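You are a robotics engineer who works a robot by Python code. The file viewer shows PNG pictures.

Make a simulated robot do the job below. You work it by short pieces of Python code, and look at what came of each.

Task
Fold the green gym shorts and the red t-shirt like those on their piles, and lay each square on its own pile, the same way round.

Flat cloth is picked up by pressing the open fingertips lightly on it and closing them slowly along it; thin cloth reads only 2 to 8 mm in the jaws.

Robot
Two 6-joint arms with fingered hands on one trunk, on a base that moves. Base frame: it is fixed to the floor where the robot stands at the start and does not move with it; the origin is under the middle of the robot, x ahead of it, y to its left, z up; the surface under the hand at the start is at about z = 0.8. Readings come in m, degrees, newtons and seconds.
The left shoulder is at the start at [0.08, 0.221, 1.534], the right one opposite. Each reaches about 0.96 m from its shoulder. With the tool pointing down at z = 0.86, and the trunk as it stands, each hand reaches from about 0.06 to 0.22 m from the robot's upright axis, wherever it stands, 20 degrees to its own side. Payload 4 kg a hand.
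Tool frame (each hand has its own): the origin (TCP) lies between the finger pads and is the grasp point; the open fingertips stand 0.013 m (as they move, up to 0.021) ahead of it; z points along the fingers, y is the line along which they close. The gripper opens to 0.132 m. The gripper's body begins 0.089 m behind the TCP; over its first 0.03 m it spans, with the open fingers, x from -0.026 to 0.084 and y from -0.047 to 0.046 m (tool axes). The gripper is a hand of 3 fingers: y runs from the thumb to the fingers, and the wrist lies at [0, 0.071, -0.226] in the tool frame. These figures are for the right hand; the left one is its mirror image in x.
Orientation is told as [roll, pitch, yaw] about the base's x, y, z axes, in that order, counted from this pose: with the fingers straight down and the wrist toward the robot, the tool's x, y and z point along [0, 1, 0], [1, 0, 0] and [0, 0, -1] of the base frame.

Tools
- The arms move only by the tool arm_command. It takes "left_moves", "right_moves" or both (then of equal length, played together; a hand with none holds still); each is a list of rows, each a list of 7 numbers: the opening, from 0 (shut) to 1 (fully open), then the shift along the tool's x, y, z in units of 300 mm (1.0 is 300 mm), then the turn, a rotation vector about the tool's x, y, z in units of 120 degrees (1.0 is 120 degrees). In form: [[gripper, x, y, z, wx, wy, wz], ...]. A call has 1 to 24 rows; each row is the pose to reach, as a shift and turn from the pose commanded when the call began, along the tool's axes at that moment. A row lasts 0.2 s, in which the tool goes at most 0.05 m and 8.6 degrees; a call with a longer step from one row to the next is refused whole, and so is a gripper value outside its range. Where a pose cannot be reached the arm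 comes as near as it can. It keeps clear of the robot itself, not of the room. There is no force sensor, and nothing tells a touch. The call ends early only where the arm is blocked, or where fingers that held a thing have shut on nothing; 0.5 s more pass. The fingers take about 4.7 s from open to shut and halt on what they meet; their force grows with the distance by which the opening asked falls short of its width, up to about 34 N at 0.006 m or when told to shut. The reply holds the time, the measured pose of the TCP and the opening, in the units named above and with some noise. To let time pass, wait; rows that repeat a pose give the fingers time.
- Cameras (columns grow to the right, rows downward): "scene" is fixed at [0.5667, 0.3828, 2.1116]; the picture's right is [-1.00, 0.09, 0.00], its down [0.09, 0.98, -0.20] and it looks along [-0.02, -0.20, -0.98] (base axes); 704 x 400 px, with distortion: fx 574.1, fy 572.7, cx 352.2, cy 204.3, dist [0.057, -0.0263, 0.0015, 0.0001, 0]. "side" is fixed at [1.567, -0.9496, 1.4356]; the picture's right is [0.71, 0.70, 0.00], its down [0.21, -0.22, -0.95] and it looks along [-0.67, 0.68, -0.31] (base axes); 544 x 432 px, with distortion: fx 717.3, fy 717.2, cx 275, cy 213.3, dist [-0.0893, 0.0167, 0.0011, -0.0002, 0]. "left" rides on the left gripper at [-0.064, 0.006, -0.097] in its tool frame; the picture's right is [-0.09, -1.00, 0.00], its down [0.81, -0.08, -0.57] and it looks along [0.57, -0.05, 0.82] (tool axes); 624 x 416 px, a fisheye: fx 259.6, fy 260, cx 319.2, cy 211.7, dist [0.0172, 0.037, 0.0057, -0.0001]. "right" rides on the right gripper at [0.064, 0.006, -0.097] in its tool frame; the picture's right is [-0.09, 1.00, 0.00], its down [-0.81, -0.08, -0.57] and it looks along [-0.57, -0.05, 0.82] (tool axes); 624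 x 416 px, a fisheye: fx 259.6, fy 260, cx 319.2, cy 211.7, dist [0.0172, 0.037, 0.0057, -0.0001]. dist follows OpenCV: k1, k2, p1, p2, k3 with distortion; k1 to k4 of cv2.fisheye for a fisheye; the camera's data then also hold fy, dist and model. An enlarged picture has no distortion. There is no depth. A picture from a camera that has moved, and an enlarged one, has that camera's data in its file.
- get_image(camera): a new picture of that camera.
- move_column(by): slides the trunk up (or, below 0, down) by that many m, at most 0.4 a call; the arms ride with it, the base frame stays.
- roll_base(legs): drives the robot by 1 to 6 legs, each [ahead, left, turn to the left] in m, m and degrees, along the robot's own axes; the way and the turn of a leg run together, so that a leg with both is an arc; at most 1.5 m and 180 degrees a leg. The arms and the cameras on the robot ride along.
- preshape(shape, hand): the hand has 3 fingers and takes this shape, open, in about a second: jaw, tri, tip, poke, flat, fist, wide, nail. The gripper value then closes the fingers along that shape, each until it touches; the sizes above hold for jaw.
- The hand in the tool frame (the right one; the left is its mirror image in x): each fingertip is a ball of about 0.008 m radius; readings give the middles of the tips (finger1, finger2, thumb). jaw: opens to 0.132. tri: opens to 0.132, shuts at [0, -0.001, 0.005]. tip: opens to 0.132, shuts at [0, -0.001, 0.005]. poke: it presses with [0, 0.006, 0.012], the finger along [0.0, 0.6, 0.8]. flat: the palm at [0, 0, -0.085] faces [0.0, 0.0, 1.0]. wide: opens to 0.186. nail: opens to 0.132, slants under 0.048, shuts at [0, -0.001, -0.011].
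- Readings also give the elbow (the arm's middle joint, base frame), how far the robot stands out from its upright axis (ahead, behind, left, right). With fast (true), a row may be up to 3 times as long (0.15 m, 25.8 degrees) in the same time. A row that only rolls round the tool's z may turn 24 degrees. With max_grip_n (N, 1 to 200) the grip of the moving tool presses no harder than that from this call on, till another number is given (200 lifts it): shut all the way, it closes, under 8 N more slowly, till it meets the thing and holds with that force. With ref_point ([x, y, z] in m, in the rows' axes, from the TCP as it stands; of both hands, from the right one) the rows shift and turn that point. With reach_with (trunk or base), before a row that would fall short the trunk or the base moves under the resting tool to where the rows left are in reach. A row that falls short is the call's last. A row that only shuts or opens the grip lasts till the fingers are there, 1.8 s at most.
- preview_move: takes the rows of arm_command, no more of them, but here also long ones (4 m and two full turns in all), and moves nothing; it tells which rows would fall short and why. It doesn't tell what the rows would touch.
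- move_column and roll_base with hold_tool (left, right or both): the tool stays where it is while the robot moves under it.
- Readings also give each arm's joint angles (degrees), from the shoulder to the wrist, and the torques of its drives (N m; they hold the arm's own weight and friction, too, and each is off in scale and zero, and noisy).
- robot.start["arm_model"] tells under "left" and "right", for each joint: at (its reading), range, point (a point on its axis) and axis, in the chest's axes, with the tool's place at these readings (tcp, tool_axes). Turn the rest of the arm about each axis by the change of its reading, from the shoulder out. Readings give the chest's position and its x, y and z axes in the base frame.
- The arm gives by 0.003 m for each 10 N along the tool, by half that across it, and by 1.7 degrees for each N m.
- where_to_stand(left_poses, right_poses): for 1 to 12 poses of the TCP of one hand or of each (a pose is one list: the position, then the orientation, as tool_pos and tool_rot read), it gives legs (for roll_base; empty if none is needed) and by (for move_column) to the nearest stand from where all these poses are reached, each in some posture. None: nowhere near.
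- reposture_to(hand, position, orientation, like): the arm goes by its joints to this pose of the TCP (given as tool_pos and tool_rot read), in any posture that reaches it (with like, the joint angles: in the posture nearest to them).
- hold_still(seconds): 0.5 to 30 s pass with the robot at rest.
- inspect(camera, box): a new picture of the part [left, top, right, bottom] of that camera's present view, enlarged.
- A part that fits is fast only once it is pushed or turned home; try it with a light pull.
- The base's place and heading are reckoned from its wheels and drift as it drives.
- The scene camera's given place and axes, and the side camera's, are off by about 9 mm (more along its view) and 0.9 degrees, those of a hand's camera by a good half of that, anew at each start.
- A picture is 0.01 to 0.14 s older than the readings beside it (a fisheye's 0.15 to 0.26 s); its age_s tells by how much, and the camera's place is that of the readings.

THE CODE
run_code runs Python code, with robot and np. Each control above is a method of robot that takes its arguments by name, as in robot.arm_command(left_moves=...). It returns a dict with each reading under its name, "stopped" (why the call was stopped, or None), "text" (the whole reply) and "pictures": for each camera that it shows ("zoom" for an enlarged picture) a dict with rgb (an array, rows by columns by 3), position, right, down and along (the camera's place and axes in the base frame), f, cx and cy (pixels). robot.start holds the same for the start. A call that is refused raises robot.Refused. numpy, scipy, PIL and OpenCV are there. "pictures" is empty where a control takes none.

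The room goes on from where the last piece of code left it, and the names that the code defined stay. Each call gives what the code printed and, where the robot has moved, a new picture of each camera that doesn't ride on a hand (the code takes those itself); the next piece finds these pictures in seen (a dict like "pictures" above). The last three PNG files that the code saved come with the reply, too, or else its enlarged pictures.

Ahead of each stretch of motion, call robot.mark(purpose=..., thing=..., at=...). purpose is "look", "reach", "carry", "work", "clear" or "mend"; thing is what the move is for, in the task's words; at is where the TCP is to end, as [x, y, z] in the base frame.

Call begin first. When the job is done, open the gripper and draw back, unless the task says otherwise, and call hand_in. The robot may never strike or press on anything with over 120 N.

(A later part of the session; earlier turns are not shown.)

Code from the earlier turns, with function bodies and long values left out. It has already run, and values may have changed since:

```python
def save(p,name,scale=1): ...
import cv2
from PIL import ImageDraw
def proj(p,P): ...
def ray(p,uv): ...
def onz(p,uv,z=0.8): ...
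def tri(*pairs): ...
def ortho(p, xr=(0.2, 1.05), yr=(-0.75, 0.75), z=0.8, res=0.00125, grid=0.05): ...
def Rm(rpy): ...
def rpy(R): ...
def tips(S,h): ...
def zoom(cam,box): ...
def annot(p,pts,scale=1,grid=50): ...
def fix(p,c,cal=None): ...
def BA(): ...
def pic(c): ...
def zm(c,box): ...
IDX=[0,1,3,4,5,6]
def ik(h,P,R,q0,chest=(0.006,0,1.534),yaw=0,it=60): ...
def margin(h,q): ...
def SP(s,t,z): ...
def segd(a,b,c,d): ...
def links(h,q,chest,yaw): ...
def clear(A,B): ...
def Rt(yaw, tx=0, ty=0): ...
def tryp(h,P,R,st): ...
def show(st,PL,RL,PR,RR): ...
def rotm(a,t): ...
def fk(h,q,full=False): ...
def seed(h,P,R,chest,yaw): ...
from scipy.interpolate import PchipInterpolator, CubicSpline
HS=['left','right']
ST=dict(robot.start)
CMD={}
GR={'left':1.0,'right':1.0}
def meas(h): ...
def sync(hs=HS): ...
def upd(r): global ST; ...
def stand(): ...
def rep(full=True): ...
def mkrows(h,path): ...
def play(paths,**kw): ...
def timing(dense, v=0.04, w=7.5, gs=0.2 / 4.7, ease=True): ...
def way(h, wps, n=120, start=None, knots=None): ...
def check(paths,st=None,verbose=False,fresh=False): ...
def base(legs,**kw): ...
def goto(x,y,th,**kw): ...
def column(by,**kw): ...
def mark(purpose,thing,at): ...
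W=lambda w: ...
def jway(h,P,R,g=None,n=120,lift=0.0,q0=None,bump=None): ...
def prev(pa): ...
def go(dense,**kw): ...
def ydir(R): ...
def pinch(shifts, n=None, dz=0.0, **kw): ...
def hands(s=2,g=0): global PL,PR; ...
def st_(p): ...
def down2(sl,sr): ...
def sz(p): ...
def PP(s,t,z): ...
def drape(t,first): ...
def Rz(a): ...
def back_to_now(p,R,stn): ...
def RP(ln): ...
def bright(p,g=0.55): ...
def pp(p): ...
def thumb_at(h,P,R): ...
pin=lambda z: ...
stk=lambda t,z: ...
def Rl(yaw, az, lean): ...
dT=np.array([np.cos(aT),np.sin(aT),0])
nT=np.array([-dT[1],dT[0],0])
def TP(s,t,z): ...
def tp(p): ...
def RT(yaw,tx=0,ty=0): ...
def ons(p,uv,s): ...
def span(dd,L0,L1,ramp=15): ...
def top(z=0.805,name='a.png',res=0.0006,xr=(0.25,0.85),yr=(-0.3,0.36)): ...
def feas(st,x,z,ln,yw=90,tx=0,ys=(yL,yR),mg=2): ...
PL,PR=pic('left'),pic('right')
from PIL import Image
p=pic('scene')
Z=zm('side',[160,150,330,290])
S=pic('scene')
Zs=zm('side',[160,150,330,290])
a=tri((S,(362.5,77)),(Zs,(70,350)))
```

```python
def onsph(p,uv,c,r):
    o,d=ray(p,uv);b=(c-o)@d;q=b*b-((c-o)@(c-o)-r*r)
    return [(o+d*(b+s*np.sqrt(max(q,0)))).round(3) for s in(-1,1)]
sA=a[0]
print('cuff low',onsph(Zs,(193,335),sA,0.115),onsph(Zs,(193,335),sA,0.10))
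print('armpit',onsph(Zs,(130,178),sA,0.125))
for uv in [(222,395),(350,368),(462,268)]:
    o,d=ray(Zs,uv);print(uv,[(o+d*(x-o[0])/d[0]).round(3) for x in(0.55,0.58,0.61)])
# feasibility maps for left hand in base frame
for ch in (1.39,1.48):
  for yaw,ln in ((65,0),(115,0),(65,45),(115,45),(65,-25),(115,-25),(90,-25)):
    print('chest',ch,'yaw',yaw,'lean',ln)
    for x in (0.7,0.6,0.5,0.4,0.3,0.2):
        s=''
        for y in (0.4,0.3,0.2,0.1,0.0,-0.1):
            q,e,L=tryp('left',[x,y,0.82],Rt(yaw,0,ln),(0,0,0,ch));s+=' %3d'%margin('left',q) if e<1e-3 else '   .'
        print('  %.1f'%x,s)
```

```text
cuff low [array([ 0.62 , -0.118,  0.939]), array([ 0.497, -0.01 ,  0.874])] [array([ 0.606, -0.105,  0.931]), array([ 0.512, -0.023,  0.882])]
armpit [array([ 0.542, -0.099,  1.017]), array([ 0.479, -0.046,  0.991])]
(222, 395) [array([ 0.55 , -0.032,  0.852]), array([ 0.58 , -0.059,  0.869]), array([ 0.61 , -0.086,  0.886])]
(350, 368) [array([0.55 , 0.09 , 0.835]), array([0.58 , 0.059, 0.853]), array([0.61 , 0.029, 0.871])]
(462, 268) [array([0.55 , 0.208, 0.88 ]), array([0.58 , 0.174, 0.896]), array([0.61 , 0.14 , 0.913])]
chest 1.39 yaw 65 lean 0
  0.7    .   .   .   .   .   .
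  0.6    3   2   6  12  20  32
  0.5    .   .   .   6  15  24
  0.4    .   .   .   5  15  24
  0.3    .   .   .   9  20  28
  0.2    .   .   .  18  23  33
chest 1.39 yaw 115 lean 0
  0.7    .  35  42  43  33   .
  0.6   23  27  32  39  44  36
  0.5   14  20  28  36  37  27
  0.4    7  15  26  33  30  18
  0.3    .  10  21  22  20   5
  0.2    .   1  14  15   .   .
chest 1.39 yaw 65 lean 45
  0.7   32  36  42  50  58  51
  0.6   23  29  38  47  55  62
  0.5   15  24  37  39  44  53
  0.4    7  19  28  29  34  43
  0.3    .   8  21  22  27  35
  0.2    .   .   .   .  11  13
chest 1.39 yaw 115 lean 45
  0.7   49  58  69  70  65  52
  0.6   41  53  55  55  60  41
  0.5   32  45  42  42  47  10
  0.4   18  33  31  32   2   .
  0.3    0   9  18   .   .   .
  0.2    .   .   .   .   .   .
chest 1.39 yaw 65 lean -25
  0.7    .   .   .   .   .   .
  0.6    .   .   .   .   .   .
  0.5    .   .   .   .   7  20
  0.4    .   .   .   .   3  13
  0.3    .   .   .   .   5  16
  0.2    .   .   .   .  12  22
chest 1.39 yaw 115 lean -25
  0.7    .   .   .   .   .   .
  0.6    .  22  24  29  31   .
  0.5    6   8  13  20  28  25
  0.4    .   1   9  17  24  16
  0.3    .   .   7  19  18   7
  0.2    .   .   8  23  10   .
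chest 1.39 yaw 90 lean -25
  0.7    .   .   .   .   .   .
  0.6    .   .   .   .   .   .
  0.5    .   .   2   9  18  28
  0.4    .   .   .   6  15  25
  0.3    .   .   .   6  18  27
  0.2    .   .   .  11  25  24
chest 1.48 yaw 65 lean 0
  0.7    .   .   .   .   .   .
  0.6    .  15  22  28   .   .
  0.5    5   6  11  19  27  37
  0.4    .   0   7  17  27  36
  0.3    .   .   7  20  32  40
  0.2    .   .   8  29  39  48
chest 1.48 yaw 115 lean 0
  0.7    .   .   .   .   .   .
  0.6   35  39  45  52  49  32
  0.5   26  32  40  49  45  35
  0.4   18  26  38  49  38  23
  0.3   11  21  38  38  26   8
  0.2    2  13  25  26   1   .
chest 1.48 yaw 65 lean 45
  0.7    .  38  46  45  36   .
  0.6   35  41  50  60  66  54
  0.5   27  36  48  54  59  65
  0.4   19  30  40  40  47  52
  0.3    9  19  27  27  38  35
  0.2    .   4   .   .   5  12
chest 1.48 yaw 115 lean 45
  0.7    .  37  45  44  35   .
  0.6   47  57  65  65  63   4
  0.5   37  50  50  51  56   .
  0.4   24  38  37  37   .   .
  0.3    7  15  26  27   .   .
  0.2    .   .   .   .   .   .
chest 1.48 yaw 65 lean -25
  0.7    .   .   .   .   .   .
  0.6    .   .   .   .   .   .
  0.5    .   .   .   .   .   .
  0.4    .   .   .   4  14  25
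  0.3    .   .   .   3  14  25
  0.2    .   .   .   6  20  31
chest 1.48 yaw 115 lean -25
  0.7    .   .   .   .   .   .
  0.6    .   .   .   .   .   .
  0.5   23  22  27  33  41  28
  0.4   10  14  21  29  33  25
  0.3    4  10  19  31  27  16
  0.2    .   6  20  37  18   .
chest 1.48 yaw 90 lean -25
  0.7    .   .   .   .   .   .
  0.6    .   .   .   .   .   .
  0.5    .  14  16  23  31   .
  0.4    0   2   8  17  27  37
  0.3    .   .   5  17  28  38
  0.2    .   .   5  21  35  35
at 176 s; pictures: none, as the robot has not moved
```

```python
PHI=50;S0,T0=0.37,-0.21
def SP(u,v,z):
    c,s=np.cos(np.radians(PHI)),np.sin(np.radians(PHI));return TP(S0+u*c-v*s,T0+u*s+v*c,z)
def sp(p):
    c,s=np.cos(np.radians(PHI)),np.sin(np.radians(PHI));a,b=p@dT-S0,p@nT-T0;return np.round([a*c+b*s,-a*s+b*c,p[2]],3)
def RS(yaw,tx=0,ty=0): return Rz(6.5+PHI)@Rt(yaw,tx,ty)
def STD(s,t,hd,ch): p=TP(s,t,0);return (p[0],p[1],hd+6.5,ch)
def legclear(s,t,hd):
    o=9
    for L in ((0.237,0.486),(0.24,-0.722)):
        d=Rz(-hd)@np.array([L[0]-s,L[1]-t,0]);o=min(o,np.hypot(max(d[0]-0.26,-0.29-d[0],0),max(abs(d[1])-0.25,0))-0.025)
    return o
def both(st,PL,RL,PR,RR):
    a=tryp('left',PL,RL,st);b=tryp('right',PR,RR,st)
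    if max(a[1],b[1])>1.5e-3: return -1,0
    return min(margin('left',a[0]),margin('right',b[0]),a[0][3]-15,b[0][3]-15),clear(a[2],b[2])
def hem(u,v,z,ln,az,dy=0):
    return SP(u,v+0.117,z),Rl(6.5+PHI+97+dy,6.5+az,ln),SP(u,v-0.117,z),Rl(6.5+PHI-97+dy,6.5+az,ln)
res=[]
for s in (-0.12,-0.06,0,0.06):
  for t in (-0.42,-0.34,-0.26,-0.18):
    for hd in (15,25,35,45):
      if legclear(s,t,hd)<0.04: continue
      st=STD(s,t,hd,1.40);r=[]
      for (u,v,z,lns) in ((0.0,-0.12,1.22,(35,48)),(0.41,0,0.83,(15,30))):
        best=(-1,0)
        for ln in lns:
          for dy in (0,-20):
            m=both(st,*hem(u,v,z,ln,hd+(-15 if u<0.1 else 5),dy))
            if m[1]>0.01 and m[0]>best[0]: best=(round(m[0]),round(m[1],3),ln,dy)
        r.append(best)
      if r[0][0]>0 or r[1][0]>0: print(s,t,hd,r)
p=pic('scene');ortho(p,xr=(0.2,0.8),yr=(-0.6,0.0),z=0.885,res=0.001).save('a.png')
```

```text
-0.12 -0.42 15 [(2, np.float64(0.104), 48, -20), (-1, 0)]
-0.12 -0.42 25 [(6, np.float64(0.116), 48, -20), (-1, 0)]
-0.12 -0.42 35 [(7, np.float64(0.124), 48, -20), (-1, 0)]
-0.12 -0.42 45 [(7, np.float64(0.124), 48, -20), (-1, 0)]
-0.12 -0.34 15 [(2, np.float64(0.104), 48, -20), (-1, 0)]
-0.12 -0.34 25 [(2, np.float64(0.116), 48, -20), (-1, 0)]
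-0.12 -0.34 35 [(2, np.float64(0.124), 48, -20), (-1, 0)]
-0.12 -0.34 45 [(2, np.float64(0.102), 48, -20), (-1, 0)]
-0.06 -0.42 35 [(3, np.float64(0.124), 48, -20), (-1, 0)]
-0.06 -0.42 45 [(2, np.float64(0.124), 48, -20), (-1, 0)]
-0.06 -0.26 45 [(-1, 0), (11, np.float64(0.124), 30, 0)]
-0.06 -0.18 25 [(-1, 0), (7, np.float64(0.124), 30, -20)]
-0.06 -0.18 35 [(-1, 0), (28, np.float64(0.124), 30, -20)]
-0.06 -0.18 45 [(-1, 0), (26, np.float64(0.124), 30, 0)]
0 -0.34 35 [(-1, 0), (7, np.float64(0.124), 30, -20)]
0 -0.34 45 [(-1, 0), (22, np.float64(0.124), 30, -20)]
0 -0.26 25 [(-1, 0), (19, np.float64(0.124), 30, -20)]
0 -0.26 35 [(-1, 0), (36, np.float64(0.124), 30, -20)]
0 -0.26 45 [(-1, 0), (38, np.float64(0.124), 30, 0)]
0 -0.18 15 [(-1, 0), (23, np.float64(0.124), 30, -20)]
0 -0.18 25 [(-1, 0), (39, np.float64(0.124), 30, -20)]
0 -0.18 35 [(-1, 0), (48, np.float64(0.124), 30, -20)]
0 -0.18 45 [(-1, 0), (41, np.float64(0.124), 30, -20)]
0.06 -0.42 45 [(-1, 0), (26, np.float64(0.124), 30, -20)]
0.06 -0.34 25 [(-1, 0), (16, np.float64(0.124), 30, -20)]
0.06 -0.34 35 [(-1, 0), (36, np.float64(0.124), 30, -20)]
0.06 -0.34 45 [(-1, 0), (45, np.float64(0.124), 30, -20)]
0.06 -0.26 15 [(-1, 0), (25, np.float64(0.124), 30, -20)]
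0.06 -0.26 25 [(-1, 0), (42, np.float64(0.124), 30, -20)]
0.06 -0.26 35 [(-1, 0), (52, np.float64(0.124), 30, -20)]
0.06 -0.26 45 [(-1, 0), (49, np.float64(0.124), 30, -20)]
0.06 -0.18 15 [(-1, 0), (44, np.float64(0.124), 30, -20)]
0.06 -0.18 25 [(-1, 0), (52, np.float64(0.124), 30, -20)]
0.06 -0.18 35 [(-1, 0), (47, np.float64(0.124), 30, -20)]
0.06 -0.18 45 [(-1, 0), (41, np.float64(0.124), 30, -20)]
at 176 s; pictures: a.png
```

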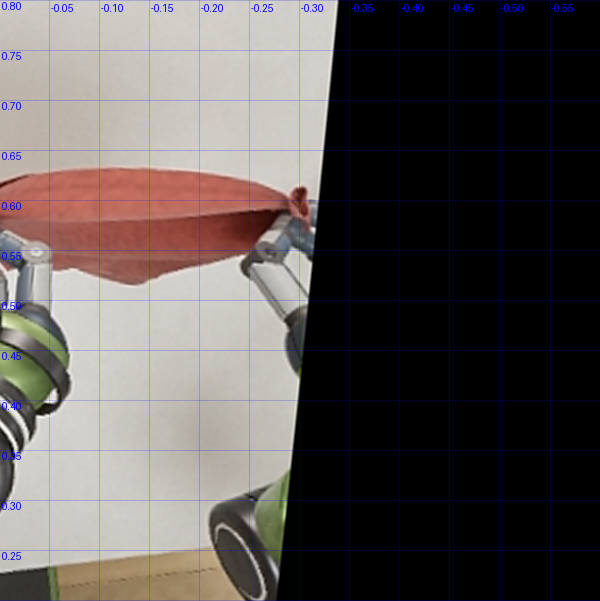

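```python
for uv in [(476,204),(522,314),(545,176)]: print(tp(onz(PR,uv,0.85)),tp(onz(PR,uv,0.81)))
def hemw(L):
    # L: (u,v,z,lean,az,dy) -> waypoint lists
    H=[hem(*a) for a in L];return [(h[0],h[1],0.0) for h in H],[(h[2],h[3],0.0) for h in H]
K=[(-0.01,-0.11,1.225,50,10,-22),(0.035,-0.07,1.15,45,15,-18),(0.075,0.06,1.08,40,25,-15),(0.2,0.03,0.985,38,35,-15)]
for D in [(-0.13,-0.42,20),(-0.13,-0.42,25),(-0.14,-0.40,25),(-0.13,-0.42,30)]:
  for ch in (1.375,1.45):
    st=STD(*D,ch);print(D,ch,'leg %.2f'%legclear(*D),[tuple(np.round(both(st,*hem(*k)),2)) for k in K])
print(GR)
```

```text
[ 0.572 -0.419  0.85 ] [ 0.575 -0.439  0.81 ]
[ 0.324 -0.438  0.85 ] [ 0.308 -0.459  0.81 ]
[ 0.571 -0.616  0.85 ] [ 0.575 -0.651  0.81 ]
(-0.13, -0.42, 20) 1.375 leg 0.14 [(np.float64(2.98), np.float64(0.11)), (np.float64(7.01), np.float64(0.12)), (np.float64(6.2), np.float64(0.12)), (np.float64(35.57), np.float64(0.12))]
(-0.13, -0.42, 20) 1.45 leg 0.14 [(np.float64(5.86), np.float64(0.11)), (np.float64(12.05), np.float64(0.12)), (np.float64(13.23), np.float64(0.12)), (np.float64(44.08), np.float64(0.12))]
(-0.13, -0.42, 25) 1.375 leg 0.16 [(np.float64(5.25), np.float64(0.11)), (np.float64(10.51), np.float64(0.12)), (np.float64(9.17), np.float64(0.12)), (np.float64(39.06), np.float64(0.12))]
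(-0.13, -0.42, 25) 1.45 leg 0.16 [(np.float64(9.29), np.float64(0.11)), (np.float64(15.35), np.float64(0.12)), (np.float64(15.97), np.float64(0.12)), (np.float64(47.54), np.float64(0.12))]
(-0.14, -0.4, 25) 1.375 leg 0.18 [(np.float64(4.85), np.float64(0.11)), (np.float64(11.81), np.float64(0.12)), (np.float64(9.18), np.float64(0.12)), (np.float64(39.09), np.float64(0.12))]
(-0.14, -0.4, 25) 1.45 leg 0.18 [(np.float64(11.05), np.float64(0.11)), (np.float64(16.58), np.float64(0.12)), (np.float64(15.99), np.float64(0.12)), (np.float64(47.57), np.float64(0.12))]
(-0.13, -0.42, 30) 1.375 leg 0.17 [(np.float64(3.32), np.float64(0.11)), (np.float64(11.58), np.float64(0.12)), (np.float64(12.35), np.float64(0.12)), (np.float64(40.55), np.float64(0.12))]
(-0.13, -0.42, 30) 1.45 leg 0.17 [(np.float64(12.76), np.float64(0.11)), (np.float64(18.76), np.float64(0.12)), (np.float64(18.94), np.float64(0.12)), (np.float64(50.07), np.float64(0.12))]
{'left': 0.0, 'right': 0.0}
at 176 s; pictures: none, as the robot has not moved
```

```python
T0=-0.17
K=[(-0.01,-0.10,1.225,50,10,-22),(0.035,-0.06,1.15,45,15,-18),(0.075,0.07,1.08,40,25,-15),(0.2,0.03,0.985,38,35,-15)]
D=(-0.14,-0.37,25);st=STD(*D,1.375);print([tuple(np.round(both(st,*hem(*k)),2)) for k in K])
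mark('carry','red t-shirt',SP(-0.01,-0.1,1.225))
r=goto(*st[:3]);print(r['stopped']);rep()
print(sp(CMD['left'][0]),sp(CMD['right'][0]))
```

```text
[(np.float64(5.22), np.float64(0.11)), (np.float64(10.82), np.float64(0.12)), (np.float64(9.23), np.float64(0.12)), (np.float64(39.91), np.float64(0.12))]
None
left [0.3401 0.0347 1.2443] [-47.6, 7.2, 121.5] open 0.0096 err mm [0. 0. 0.] 0.0deg q [   1   29  137   48 -106  114]
right [ 0.441  -0.1774  1.2448] [47.4, 7.5, -71.8] open 0.0088 err mm [0. 0. 0.] 0.0deg q [ -15   27  142   22 -106  122]
t 178.6 base [-0.0869, -0.3918, 31.3] chest [-0.0838, -0.3877, 1.3747]
[0.109 0.128 1.244] [-0.012 -0.073  1.245]
at 179 s; pictures: scene, side
```

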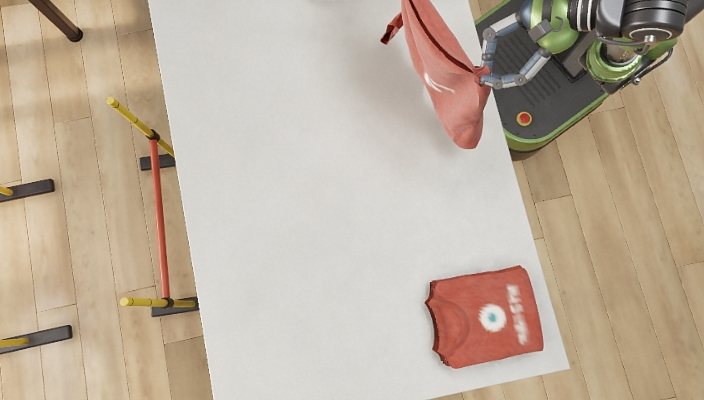

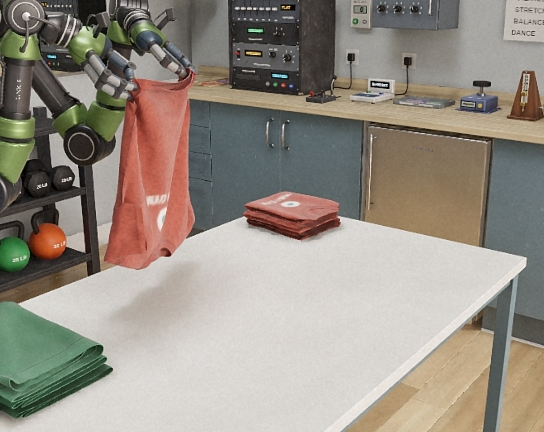

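```python
Z1=zm('scene',[360,0,520,160]);annot(bright(Z1,0.9),None,2,50).save('a.png')
Z2=zm('side',[80,150,230,290]);annot(bright(Z2,0.9),None,2,50).save('b.png')
```

```text
at 182 s; pictures: a.png, b.png
```

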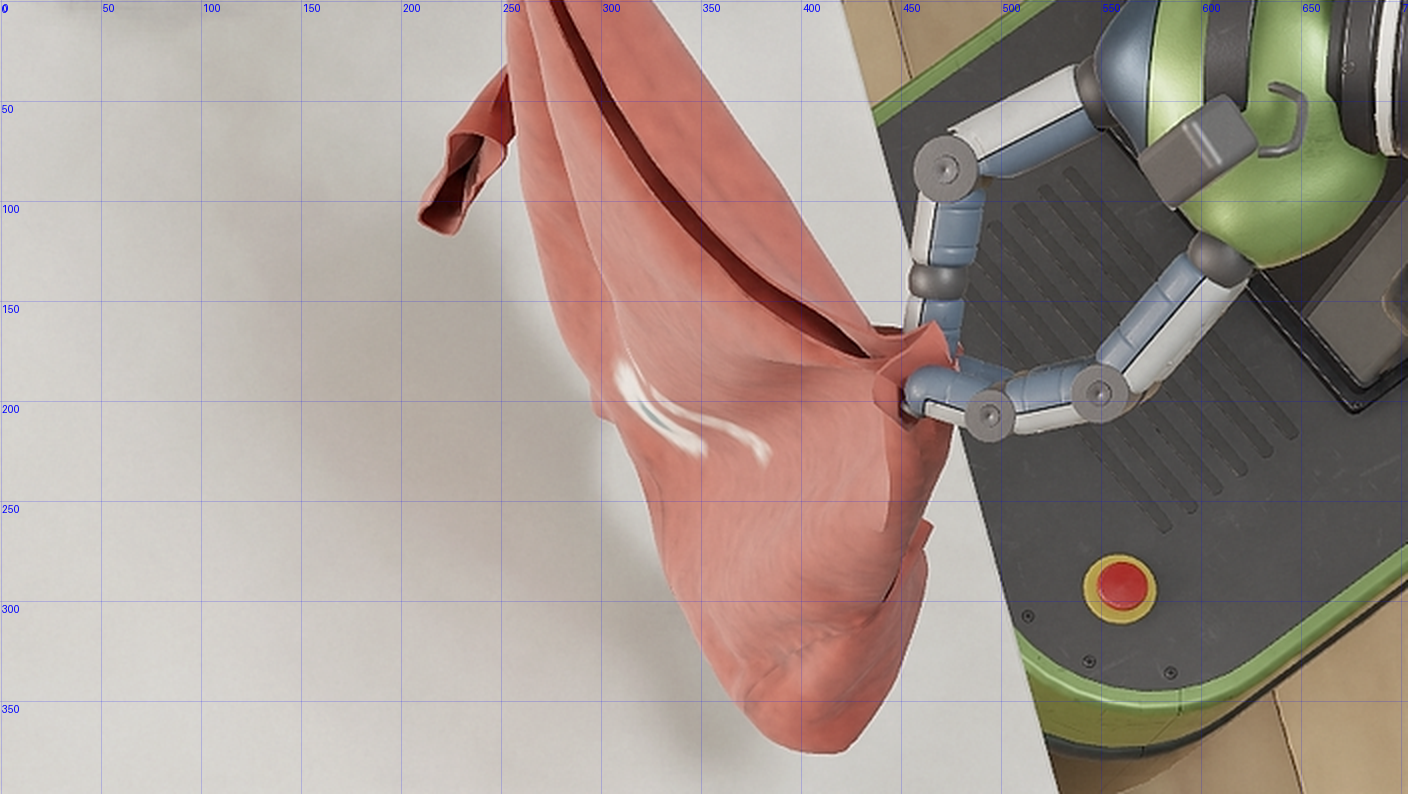

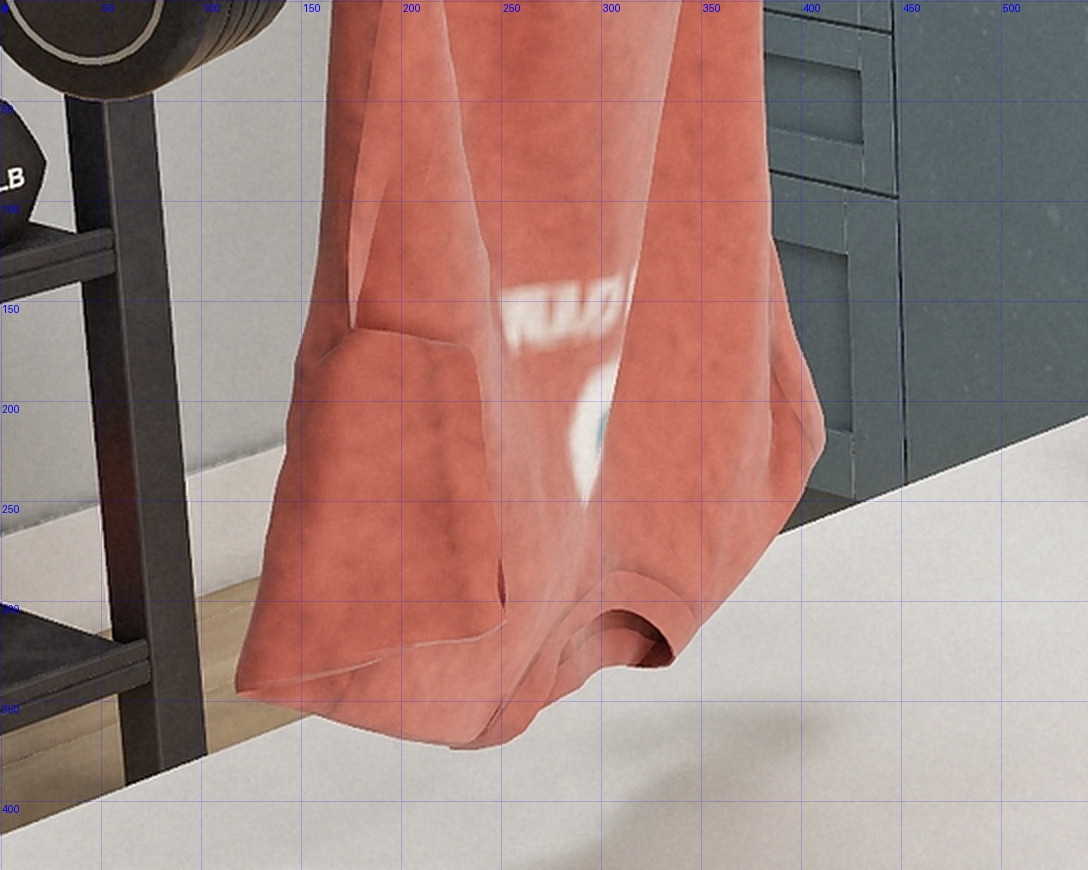

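```python
st=stand();print(st,tp(np.array([st[0],st[1],0])))
for PHI in (55,62):
  for ch in (1.375,1.47):
    print('phi',PHI,'chest',ch)
    for S0 in (0.44,0.41,0.38,0.35):
        row=[]
        for T0 in (-0.16,-0.2,-0.24,-0.28):
            best=(-1,)
            for ln in (25,35,45):
              for az in (5,25):
                for dy in (-10,-25):
                    m=both((st[0],st[1],st[2],ch),*hem(0,0,1.2,ln,az,dy))
                    if m[1]>0.01 and m[0]>best[0]: best=(round(m[0]),ln,az,dy)
            row.append(best)
        print(S0,row)
```

```text
(-0.0838, -0.3877, 31.3, 1.3747) [-0.127 -0.376  0.   ]
phi 55 chest 1.375
0.44 [(7, 45, 5, -25), (6, 45, 25, -25), (7, 45, 25, -25), (6, 45, 25, -25)]
0.41 [(3, 35, 25, -25), (2, 35, 25, -25), (2, 45, 25, -25), (3, 45, 25, -25)]
0.38 [(0, 35, 25, -25), (0, 35, 25, -25), (-1,), (-1,)]
0.35 [(-1,), (-1,), (-1,), (-1,)]
phi 55 chest 1.47
0.44 [(14, 35, 25, -25), (13, 35, 25, -25), (11, 45, 25, -25), (12, 45, 25, -25)]
0.41 [(10, 35, 5, -25), (8, 35, 25, -25), (8, 35, 25, -25), (7, 45, 25, -25)]
0.38 [(7, 25, 25, -25), (4, 25, 25, -25), (3, 35, 25, -25), (4, 35, 25, -25)]
0.35 [(3, 25, 25, -25), (2, 25, 25, -25), (-1,), (-1,)]
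phi 62 chest 1.375
0.44 [(5, 45, 25, -25), (4, 45, 25, -25), (5, 45, 25, -25), (3, 45, 25, -25)]
0.41 [(2, 35, 25, -25), (-1,), (0, 45, 25, -25), (1, 45, 25, -25)]
0.38 [(-1,), (-1,), (-1,), (-1,)]
0.35 [(-1,), (-1,), (-1,), (-1,)]
phi 62 chest 1.47
0.44 [(12, 35, 25, -25), (10, 35, 25, -25), (9, 45, 25, -25), (11, 45, 25, -25)]
0.41 [(7, 35, 5, -25), (6, 35, 25, -25), (6, 35, 25, -25), (6, 45, 25, -25)]
0.38 [(4, 25, 25, -25), (1, 35, 25, -25), (2, 35, 25, -25), (2, 35, 25, -25)]
0.35 [(0, 25, 25, -25), (-1,), (-1,), (-1,)]
at 182 s; pictures: none, as the robot has not moved
```

```python
PHI=57;S0,T0=0.42,-0.22
def hempath(K,knots,n=140):
    # smooth hem path with constant span: start from the commanded poses
    H=[hem(*k) for k in K];mid0=(CMD['left'][0]+CMD['right'][0])/2;d0=CMD['left'][0]-CMD['right'][0]
    dl=way('left',[((h[0]+h[2])/2,h[1],0.0) for h in H],n=n,start=(mid0,CMD['left'][1],0.0),knots=knots)
    dr=way('right',[((h[0]+h[2])/2,h[3],0.0) for h in H],n=n,start=(mid0,CMD['right'][1],0.0),knots=knots)
    an=np.unwrap([np.arctan2(d0[1],d0[0])]+[np.arctan2(*(h[0]-h[2])[1::-1]) for h in H]);A=PchipInterpolator(knots,an)(np.linspace(0,knots[-1],n))
    L=np.linspace(np.linalg.norm(d0),0.234,n);o=np.c_[np.cos(A),np.sin(A),0*A]*L[:,None]/2
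    return {'left':[(a[0]+e,a[1],0.0) for a,e in zip(dl,o)],'right':[(a[0]-e,a[1],0.0) for a,e in zip(dr,o)]}
K=[(0.0,0.0,1.215,44,22,-28),(0.05,0,1.16,42,25,-25),(0.2,0,1.005,36,30,-18)]
print([tuple(np.round(both(stand(),*hem(*k)),2)) for k in K])
dd=hempath(K,[0,2,2.8,4.6]);pa=timing(dd,v=0.022,w=4);check(pa);print(prev(pa))
D1=(0.05,-0.27,35);st1=STD(*D1,1.375);print(legclear(*D1),[tuple(np.round(both(st1,*hem(*k)),2)) for k in (K[-1],(0.3,0,0.915,25,40,-10),(0.40,0,0.822,15,50,-5))])
```

```text
[(np.float64(2.47), np.float64(0.12)), (np.float64(9.23), np.float64(0.12)), (np.float64(36.04), np.float64(0.12))]
rows 23 clear 0.124 min elbow/wrist z 1.019 {'left': 'err 0.0001 margin 0 jump 5 minz 1.005', 'right': 'err 0.0002 margin 6 jump 5 minz 1.005'}
left hand would fall short: row 7 (row 7: joint 3 at its end (1 is at the shoulder); short by 0.022 m and 1.0 degrees; another posture of the arm reaches the last pose; with reach_with the robot looks for a place from which the rows are in reach)
left fingertips at the last pose, as now bent (base frame): [[0.429, 0.073, 1.008], [0.417, 0.057, 0.995], [0.429, 0.057, 1.007]]
right fingertips at the last pose, as now bent (base frame): [[0.648, -0.043, 1.011], [0.634, -0.056, 0.996], [0.633, -0.041, 1.006]]
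False
0.20423624692532308 [(np.float64(12.75), np.float64(0.12)), (np.float64(23.27), np.float64(0.12)), (np.float64(14.09), np.float64(0.12))]
at 182 s; pictures: scene, side
```

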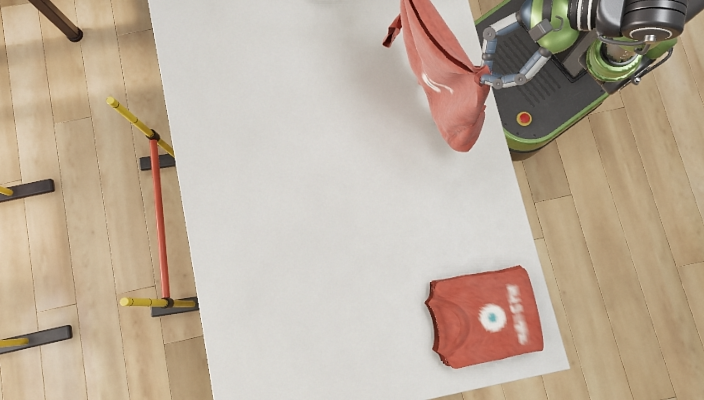

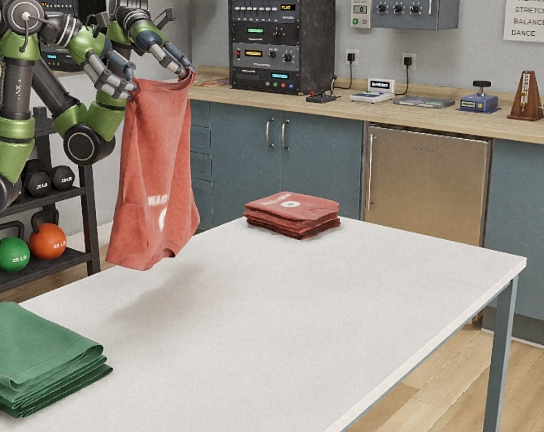

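```python
def hem(u,v,z,ln,az,dy=0,dphi=0):
    c=SP(u,v,z);e=Rz(6.5+PHI+dphi)@np.array([0,0.117,0])
    return c+e,Rl(6.5+PHI+97+dy,6.5+az,ln),c-e,Rl(6.5+PHI-97+dy,6.5+az,ln)
S0,T0=0.43,-0.215
K=[(0.0,0.0,1.212,41,22,-32,-8),(0.05,0,1.157,38,25,-28,-2),(0.2,0,1.005,35,30,-18,0)]
dd=hempath(K,[0,2,2.8,4.6]);pa=timing(dd,v=0.022,w=4);check(pa);ok=prev(pa);print(ok)
if not ok: check({'left':pa['left'],'right':pa['right']},verbose=True)
```

```text
rows 22 clear 0.124 min elbow/wrist z 1.025 {'left': 'err 0.0001 margin 5 jump 4 minz 1.005', 'right': 'err 0.0002 margin 6 jump 6 minz 1.005'}
True
at 182 s; pictures: scene, side
```

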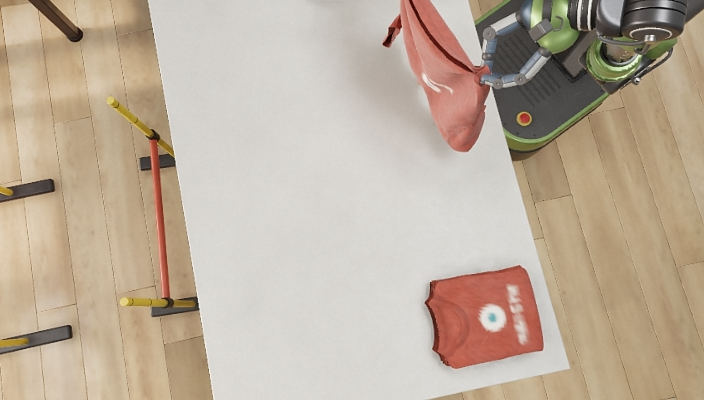

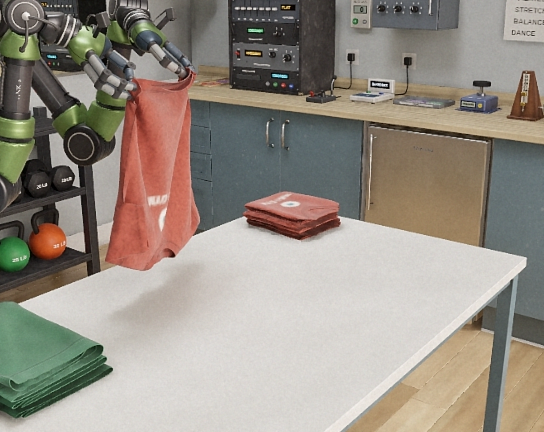

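```python
mark('carry','red t-shirt',SP(0.2,0,1.005))
pa=timing(dd,v=0.02,w=4);print(len(pa['left']),play(pa));rep()
Z1=zm('scene',[270,0,520,200]);annot(bright(Z1,0.9),None,2,0).save('a.png')
Z2=zm('side',[100,170,330,340]);annot(bright(Z2,0.9),None,2,0).save('b.png')
```

```text
24 True
left [0.4358 0.0655 1.0054] [-33.9, 9.0, 139.5] open 0.0096 err mm [-0.3 -0.8  0.4] 0.2deg q [ -6  17 106  31 -73 109]
right [ 0.6453 -0.0387  1.0055] [34.9, -1.1, -52.1] open 0.0086 err mm [-0.2 -0.5  0.5] 0.3deg q [ -6  40  70  40 -79  79]
t 187.1 base [-0.0868, -0.3918, 31.3] chest [-0.0829, -0.3878, 1.3747]
at 188 s; pictures: scene, side, a.png, b.png
```

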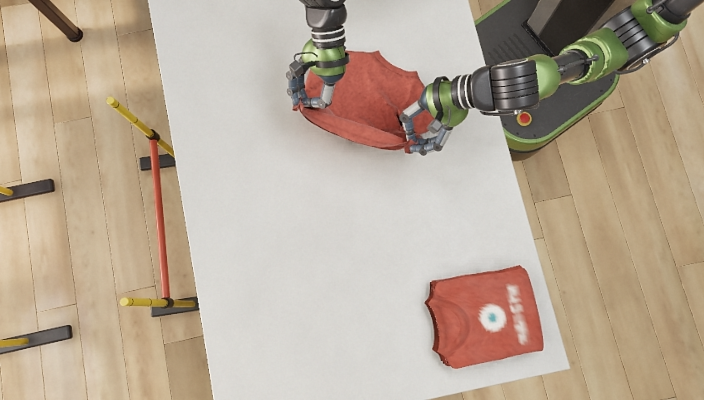

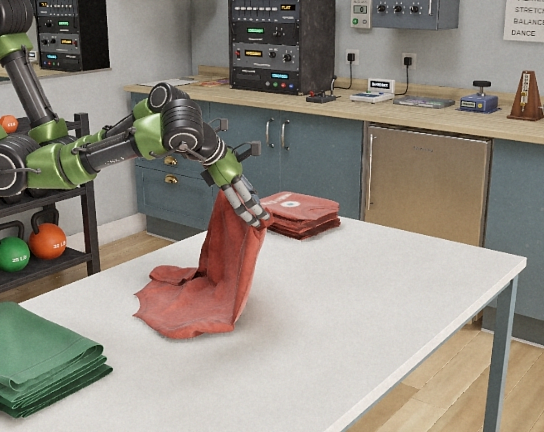

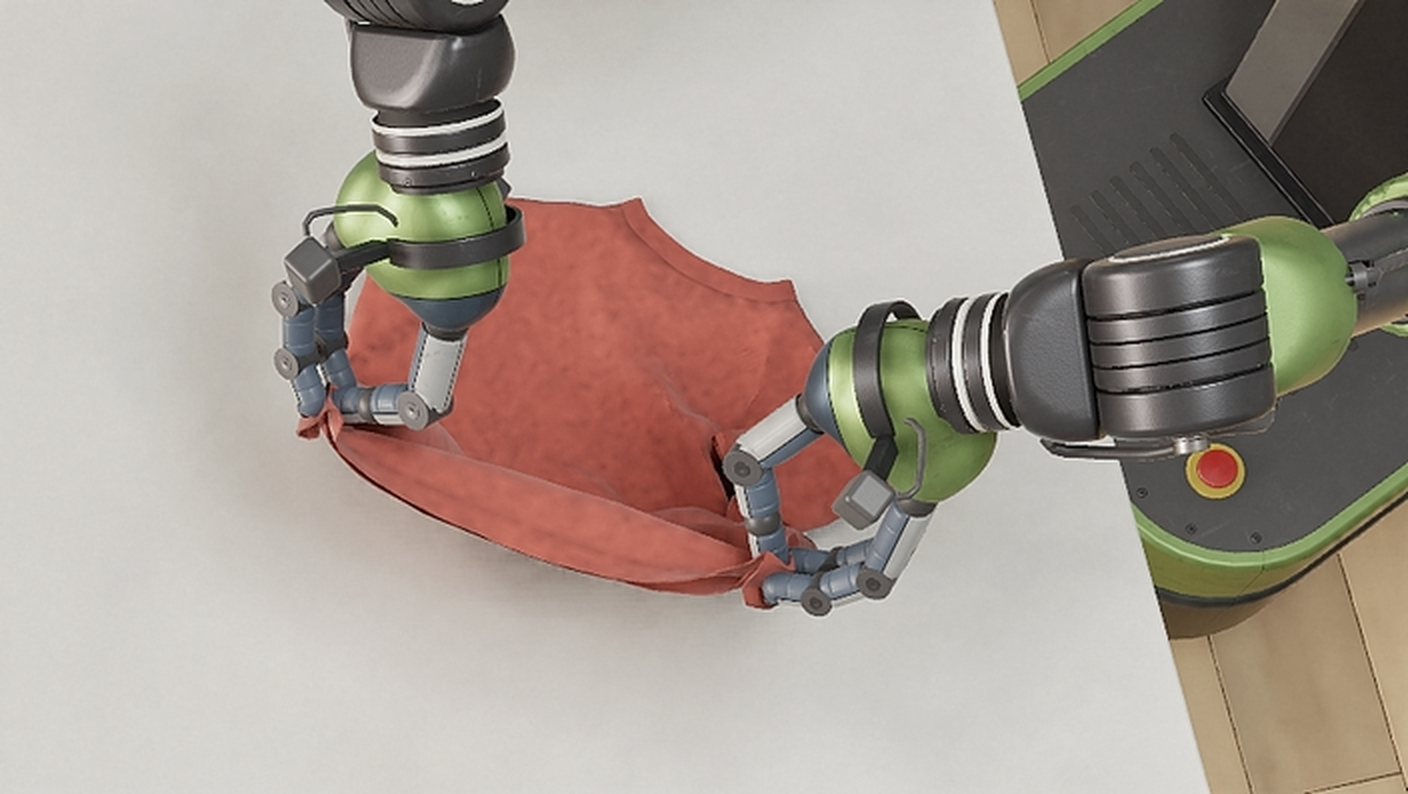

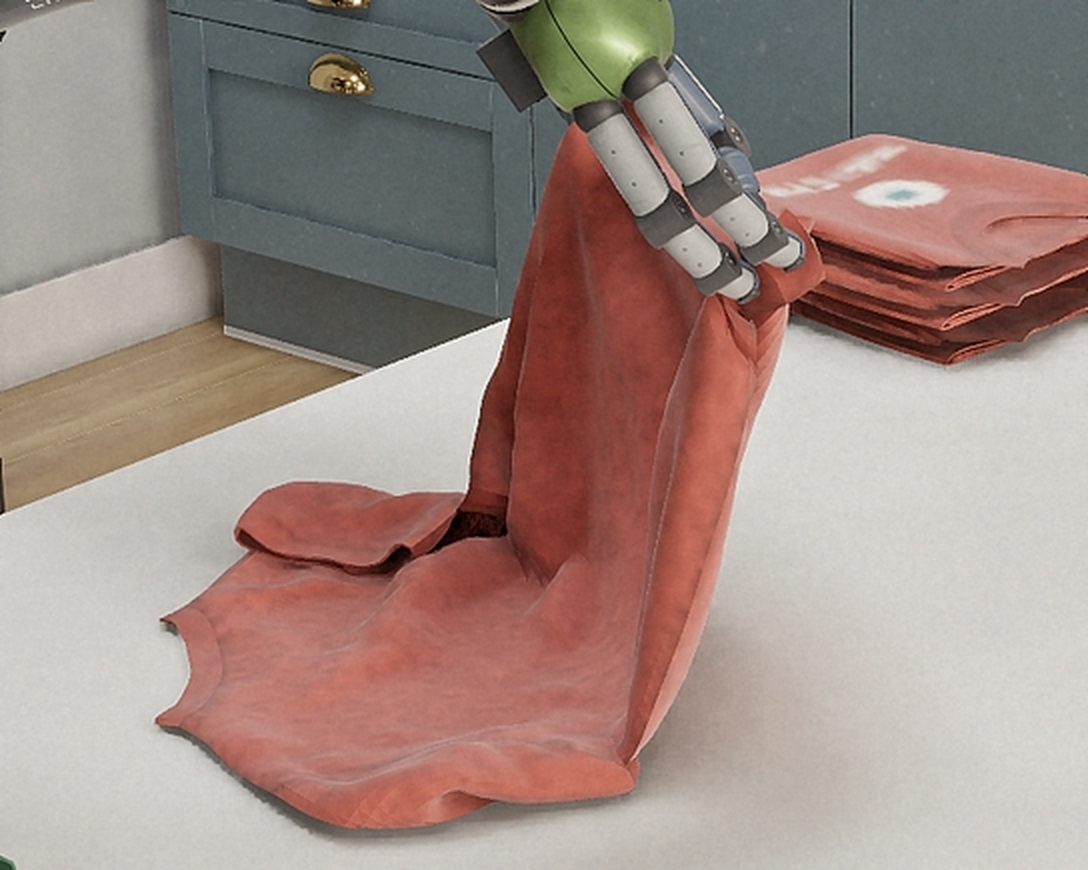

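```python
c1,c2=onz(Z1,(319,99),0.806),onz(Z1,(396,141),0.806);print(sp(c1),sp(c2),tp((c1+c2)/2))
D1=(0.05,-0.26,35);st1=STD(*D1,1.375)
K2=[(0.3,0,0.912,26,40,-10,0),(0.405,0,0.822,15,52,-3,0)]
print([tuple(np.round(both(st1,*hem(*k)),2)) for k in [K[-1]]+K2])
for f in (0.25,0.5,0.75):
    s_=tuple(np.array(stand())*(1-f)+np.array(st1)*f);print(np.round(both(s_,*hem(*K[-1])),2))
```

```text
[-0.04  -0.04   0.806] [-0.023  0.065  0.806] [ 0.402 -0.235  0.806]
[(np.float64(14.31), np.float64(0.12)), (np.float64(23.93), np.float64(0.12)), (np.int64(-1), np.int64(0))]
[30.28  0.12]
[25.54  0.12]
[20.32  0.12]
at 188 s; pictures: none, as the robot has not moved
```

```python
D1=(0.06,-0.26,37);st1=STD(*D1,1.375)
K2=[(0.29,0,0.915,27,40,-10,0),(0.385,0,0.822,17,52,-3,0)]
chk=[both(st1,*hem(*k)) for k in [K[-1]]+K2];print(np.round(chk,2))
if min(c[0] for c in chk)>5:
    mark('carry','red t-shirt',SP(0.385,0,0.822))
    keep=dict(CMD)
    r=goto(*st1[:3],hold_tool='both');print(r['stopped']);rep();print([(CMD[h][0]-keep[h][0]).round(4) for h in HS])
    dd=hempath(K2,[0,1,2]);print(go(dd,v=0.024,w=4));rep()
    Z1=zm('scene',[230,0,520,260]);annot(bright(Z1,0.9),None,2,0).save('a.png')
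    Z2=zm('side',[100,190,400,350]);annot(bright(Z2,0.9),None,2,0).save('b.png')
```

```text
[[14.02  0.12]
 [22.94  0.12]
 [31.36  0.12]]
None
left [0.4401 0.0607 1.0061] [-33.9, 8.9, 139.0] open 0.0096 err mm [0. 0. 0.] 0.0deg q [-30  -6 134  21 -74 120]
right [ 0.6484 -0.0465  1.0058] [34.8, -1.1, -52.3] open 0.0086 err mm [0. 0. 0.] 0.0deg q [ 11   2 128  43 -97  89]
t 192.7 base [0.089, -0.25, 43.0] chest [0.091, -0.2497, 1.3747]
[array([ 0.004 , -0.0056,  0.0011]), array([ 0.0029, -0.0083,  0.0008])]
rows 13 clear 0.124 min elbow/wrist z 0.998 {'left': 'err 0.0002 margin 15 jump 6 minz 0.822', 'right': 'err 0.0000 margin 18 jump 10 minz 0.822'}
True
left [0.5186 0.2324 0.8222] [-17.0, 2.7, 157.1] open 0.0092 err mm [-0.1  0.6  0.2] 0.2deg q [-14  16  83  27 -61 117]
right [0.7281 0.1281 0.8215] [16.7, 1.5, -36.2] open 0.0086 err mm [ 0.   0.7 -0.5] 0.3deg q [  2  37  50  44 -84  67]
t 196.1 base [0.0889, -0.25, 43.0] chest [0.0922, -0.2479, 1.3747]
at 196 s; pictures: scene, side, a.png, b.png
```

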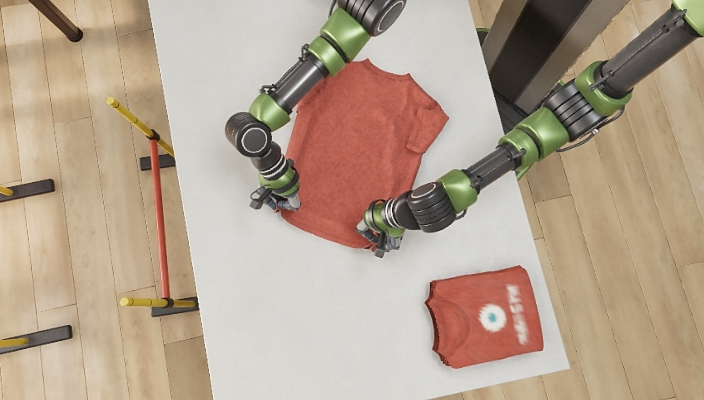

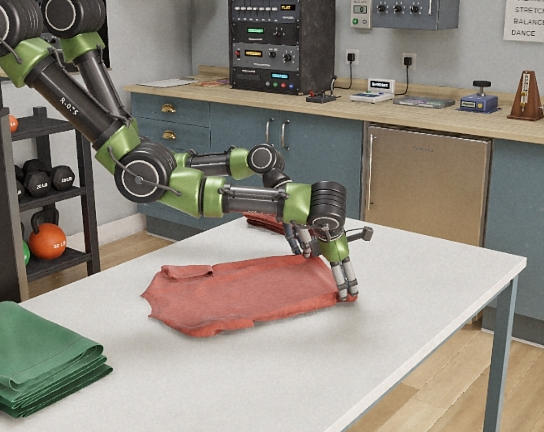

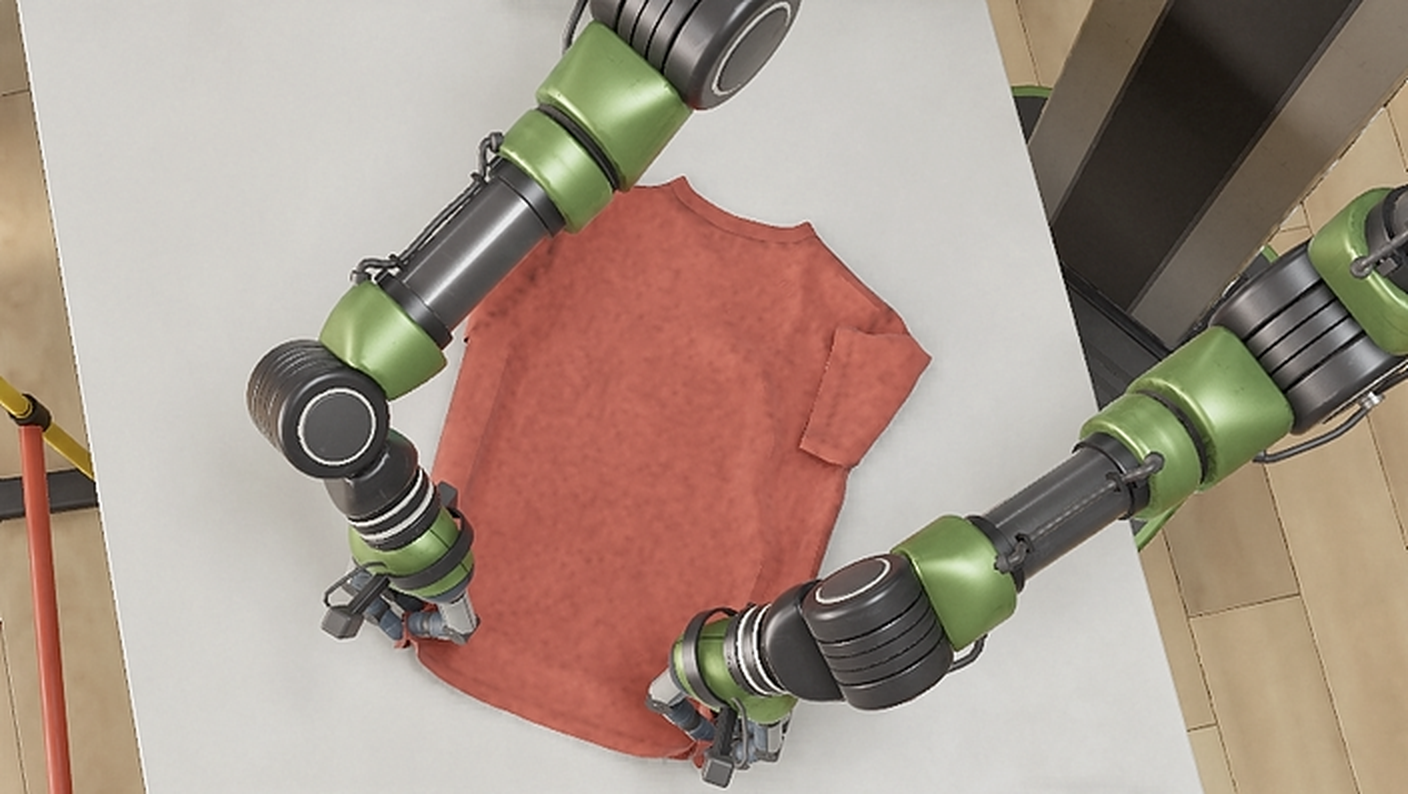

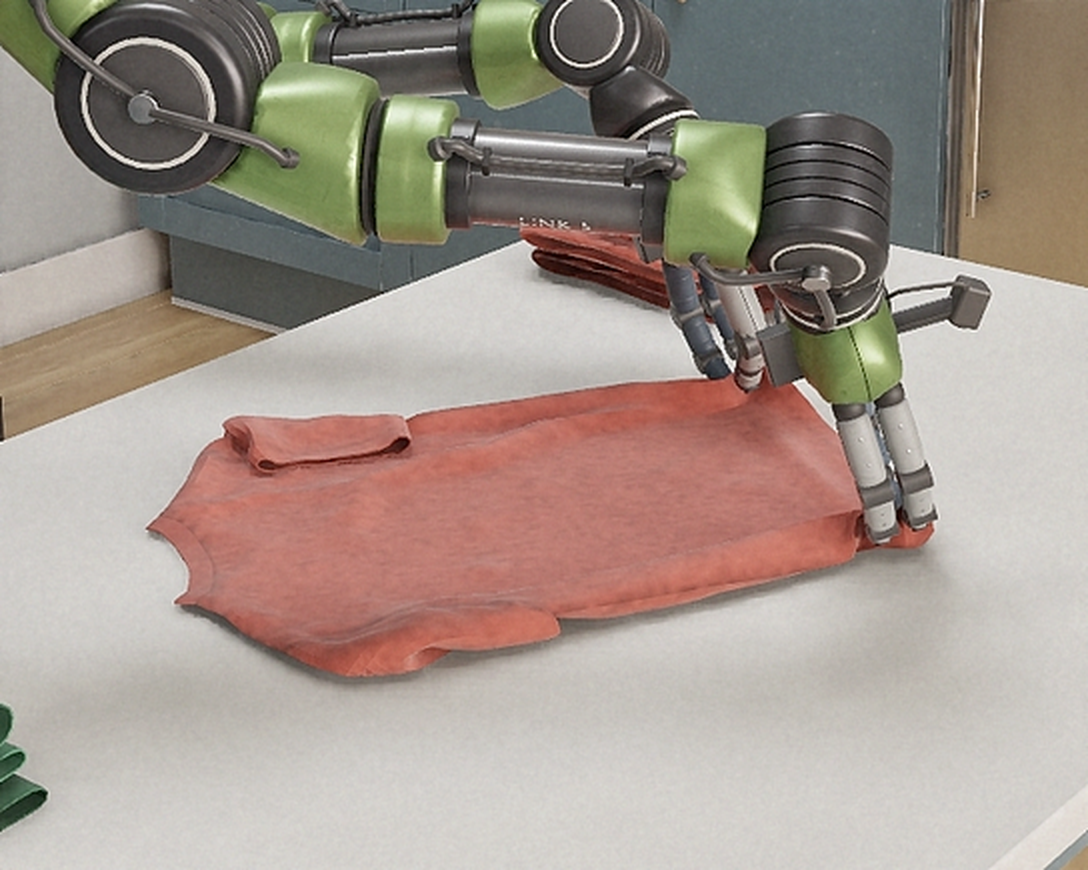

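```python
def sortho(p,z=0.806,ur=(-0.1,0.5),vr=(-0.32,0.32),res=0.0007,grid=0.05,pts=None):
    us=np.arange(ur[1],ur[0],-res);vs=np.arange(vr[1],vr[0],-res);U,V=np.meshgrid(us,vs,indexing='ij')
    o=SP(0,0,z);P=o+U[...,None]*(SP(1,0,z)-o)+V[...,None]*(SP(0,1,z)-o);uv=proj(p,P).astype(np.float32)
    im=Image.fromarray(cv2.remap(np.asarray(p['rgb']).astype(np.uint8),uv[...,0],uv[...,1],cv2.INTER_CUBIC));d=ImageDraw.Draw(im,'RGBA')
    for g in np.arange(np.ceil(ur[0]/grid)*grid,ur[1],grid):
        y=(ur[1]-g)/res;d.line([(0,y),(im.width,y)],fill=(0,0,255,50));d.text((2,y),'%.2f'%g,fill=(0,0,255,255))
    for g in np.arange(np.ceil(vr[0]/grid)*grid,vr[1],grid):
        x=(vr[1]-g)/res;d.line([(x,0),(x,im.height)],fill=(0,0,255,50));d.text((x+1,2),'%.2f'%g,fill=(0,0,255,255))
    for a in (pts or []):
        x,y=(vr[1]-a[1])/res,(ur[1]-a[0])/res;d.ellipse([x-3,y-3,x+3,y+3],outline=(255,255,0,255))
    return im
def stop(z=0.806,name='a.png',ur=(-0.1,0.5),vr=(-0.32,0.32),res=0.0007,pts=None):
    cs=proj(pic('scene'),np.array([SP(u,v,z) for u in ur for v in vr]));b=[max(0,cs[:,0].min()),max(0,cs[:,1].min()),min(704,cs[:,0].max()),min(400,cs[:,1].max())]
    Z=zm('scene',b);sortho(bright(Z,0.9),z,ur,vr,res,pts=pts).save(name);return Z
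hands(2);annot(PL,None,2,0).save('b.png');annot(PR,None,2,0).save('c.png');Z=stop()
```

```text
at 196 s; pictures: b.png, c.png, a.png
```

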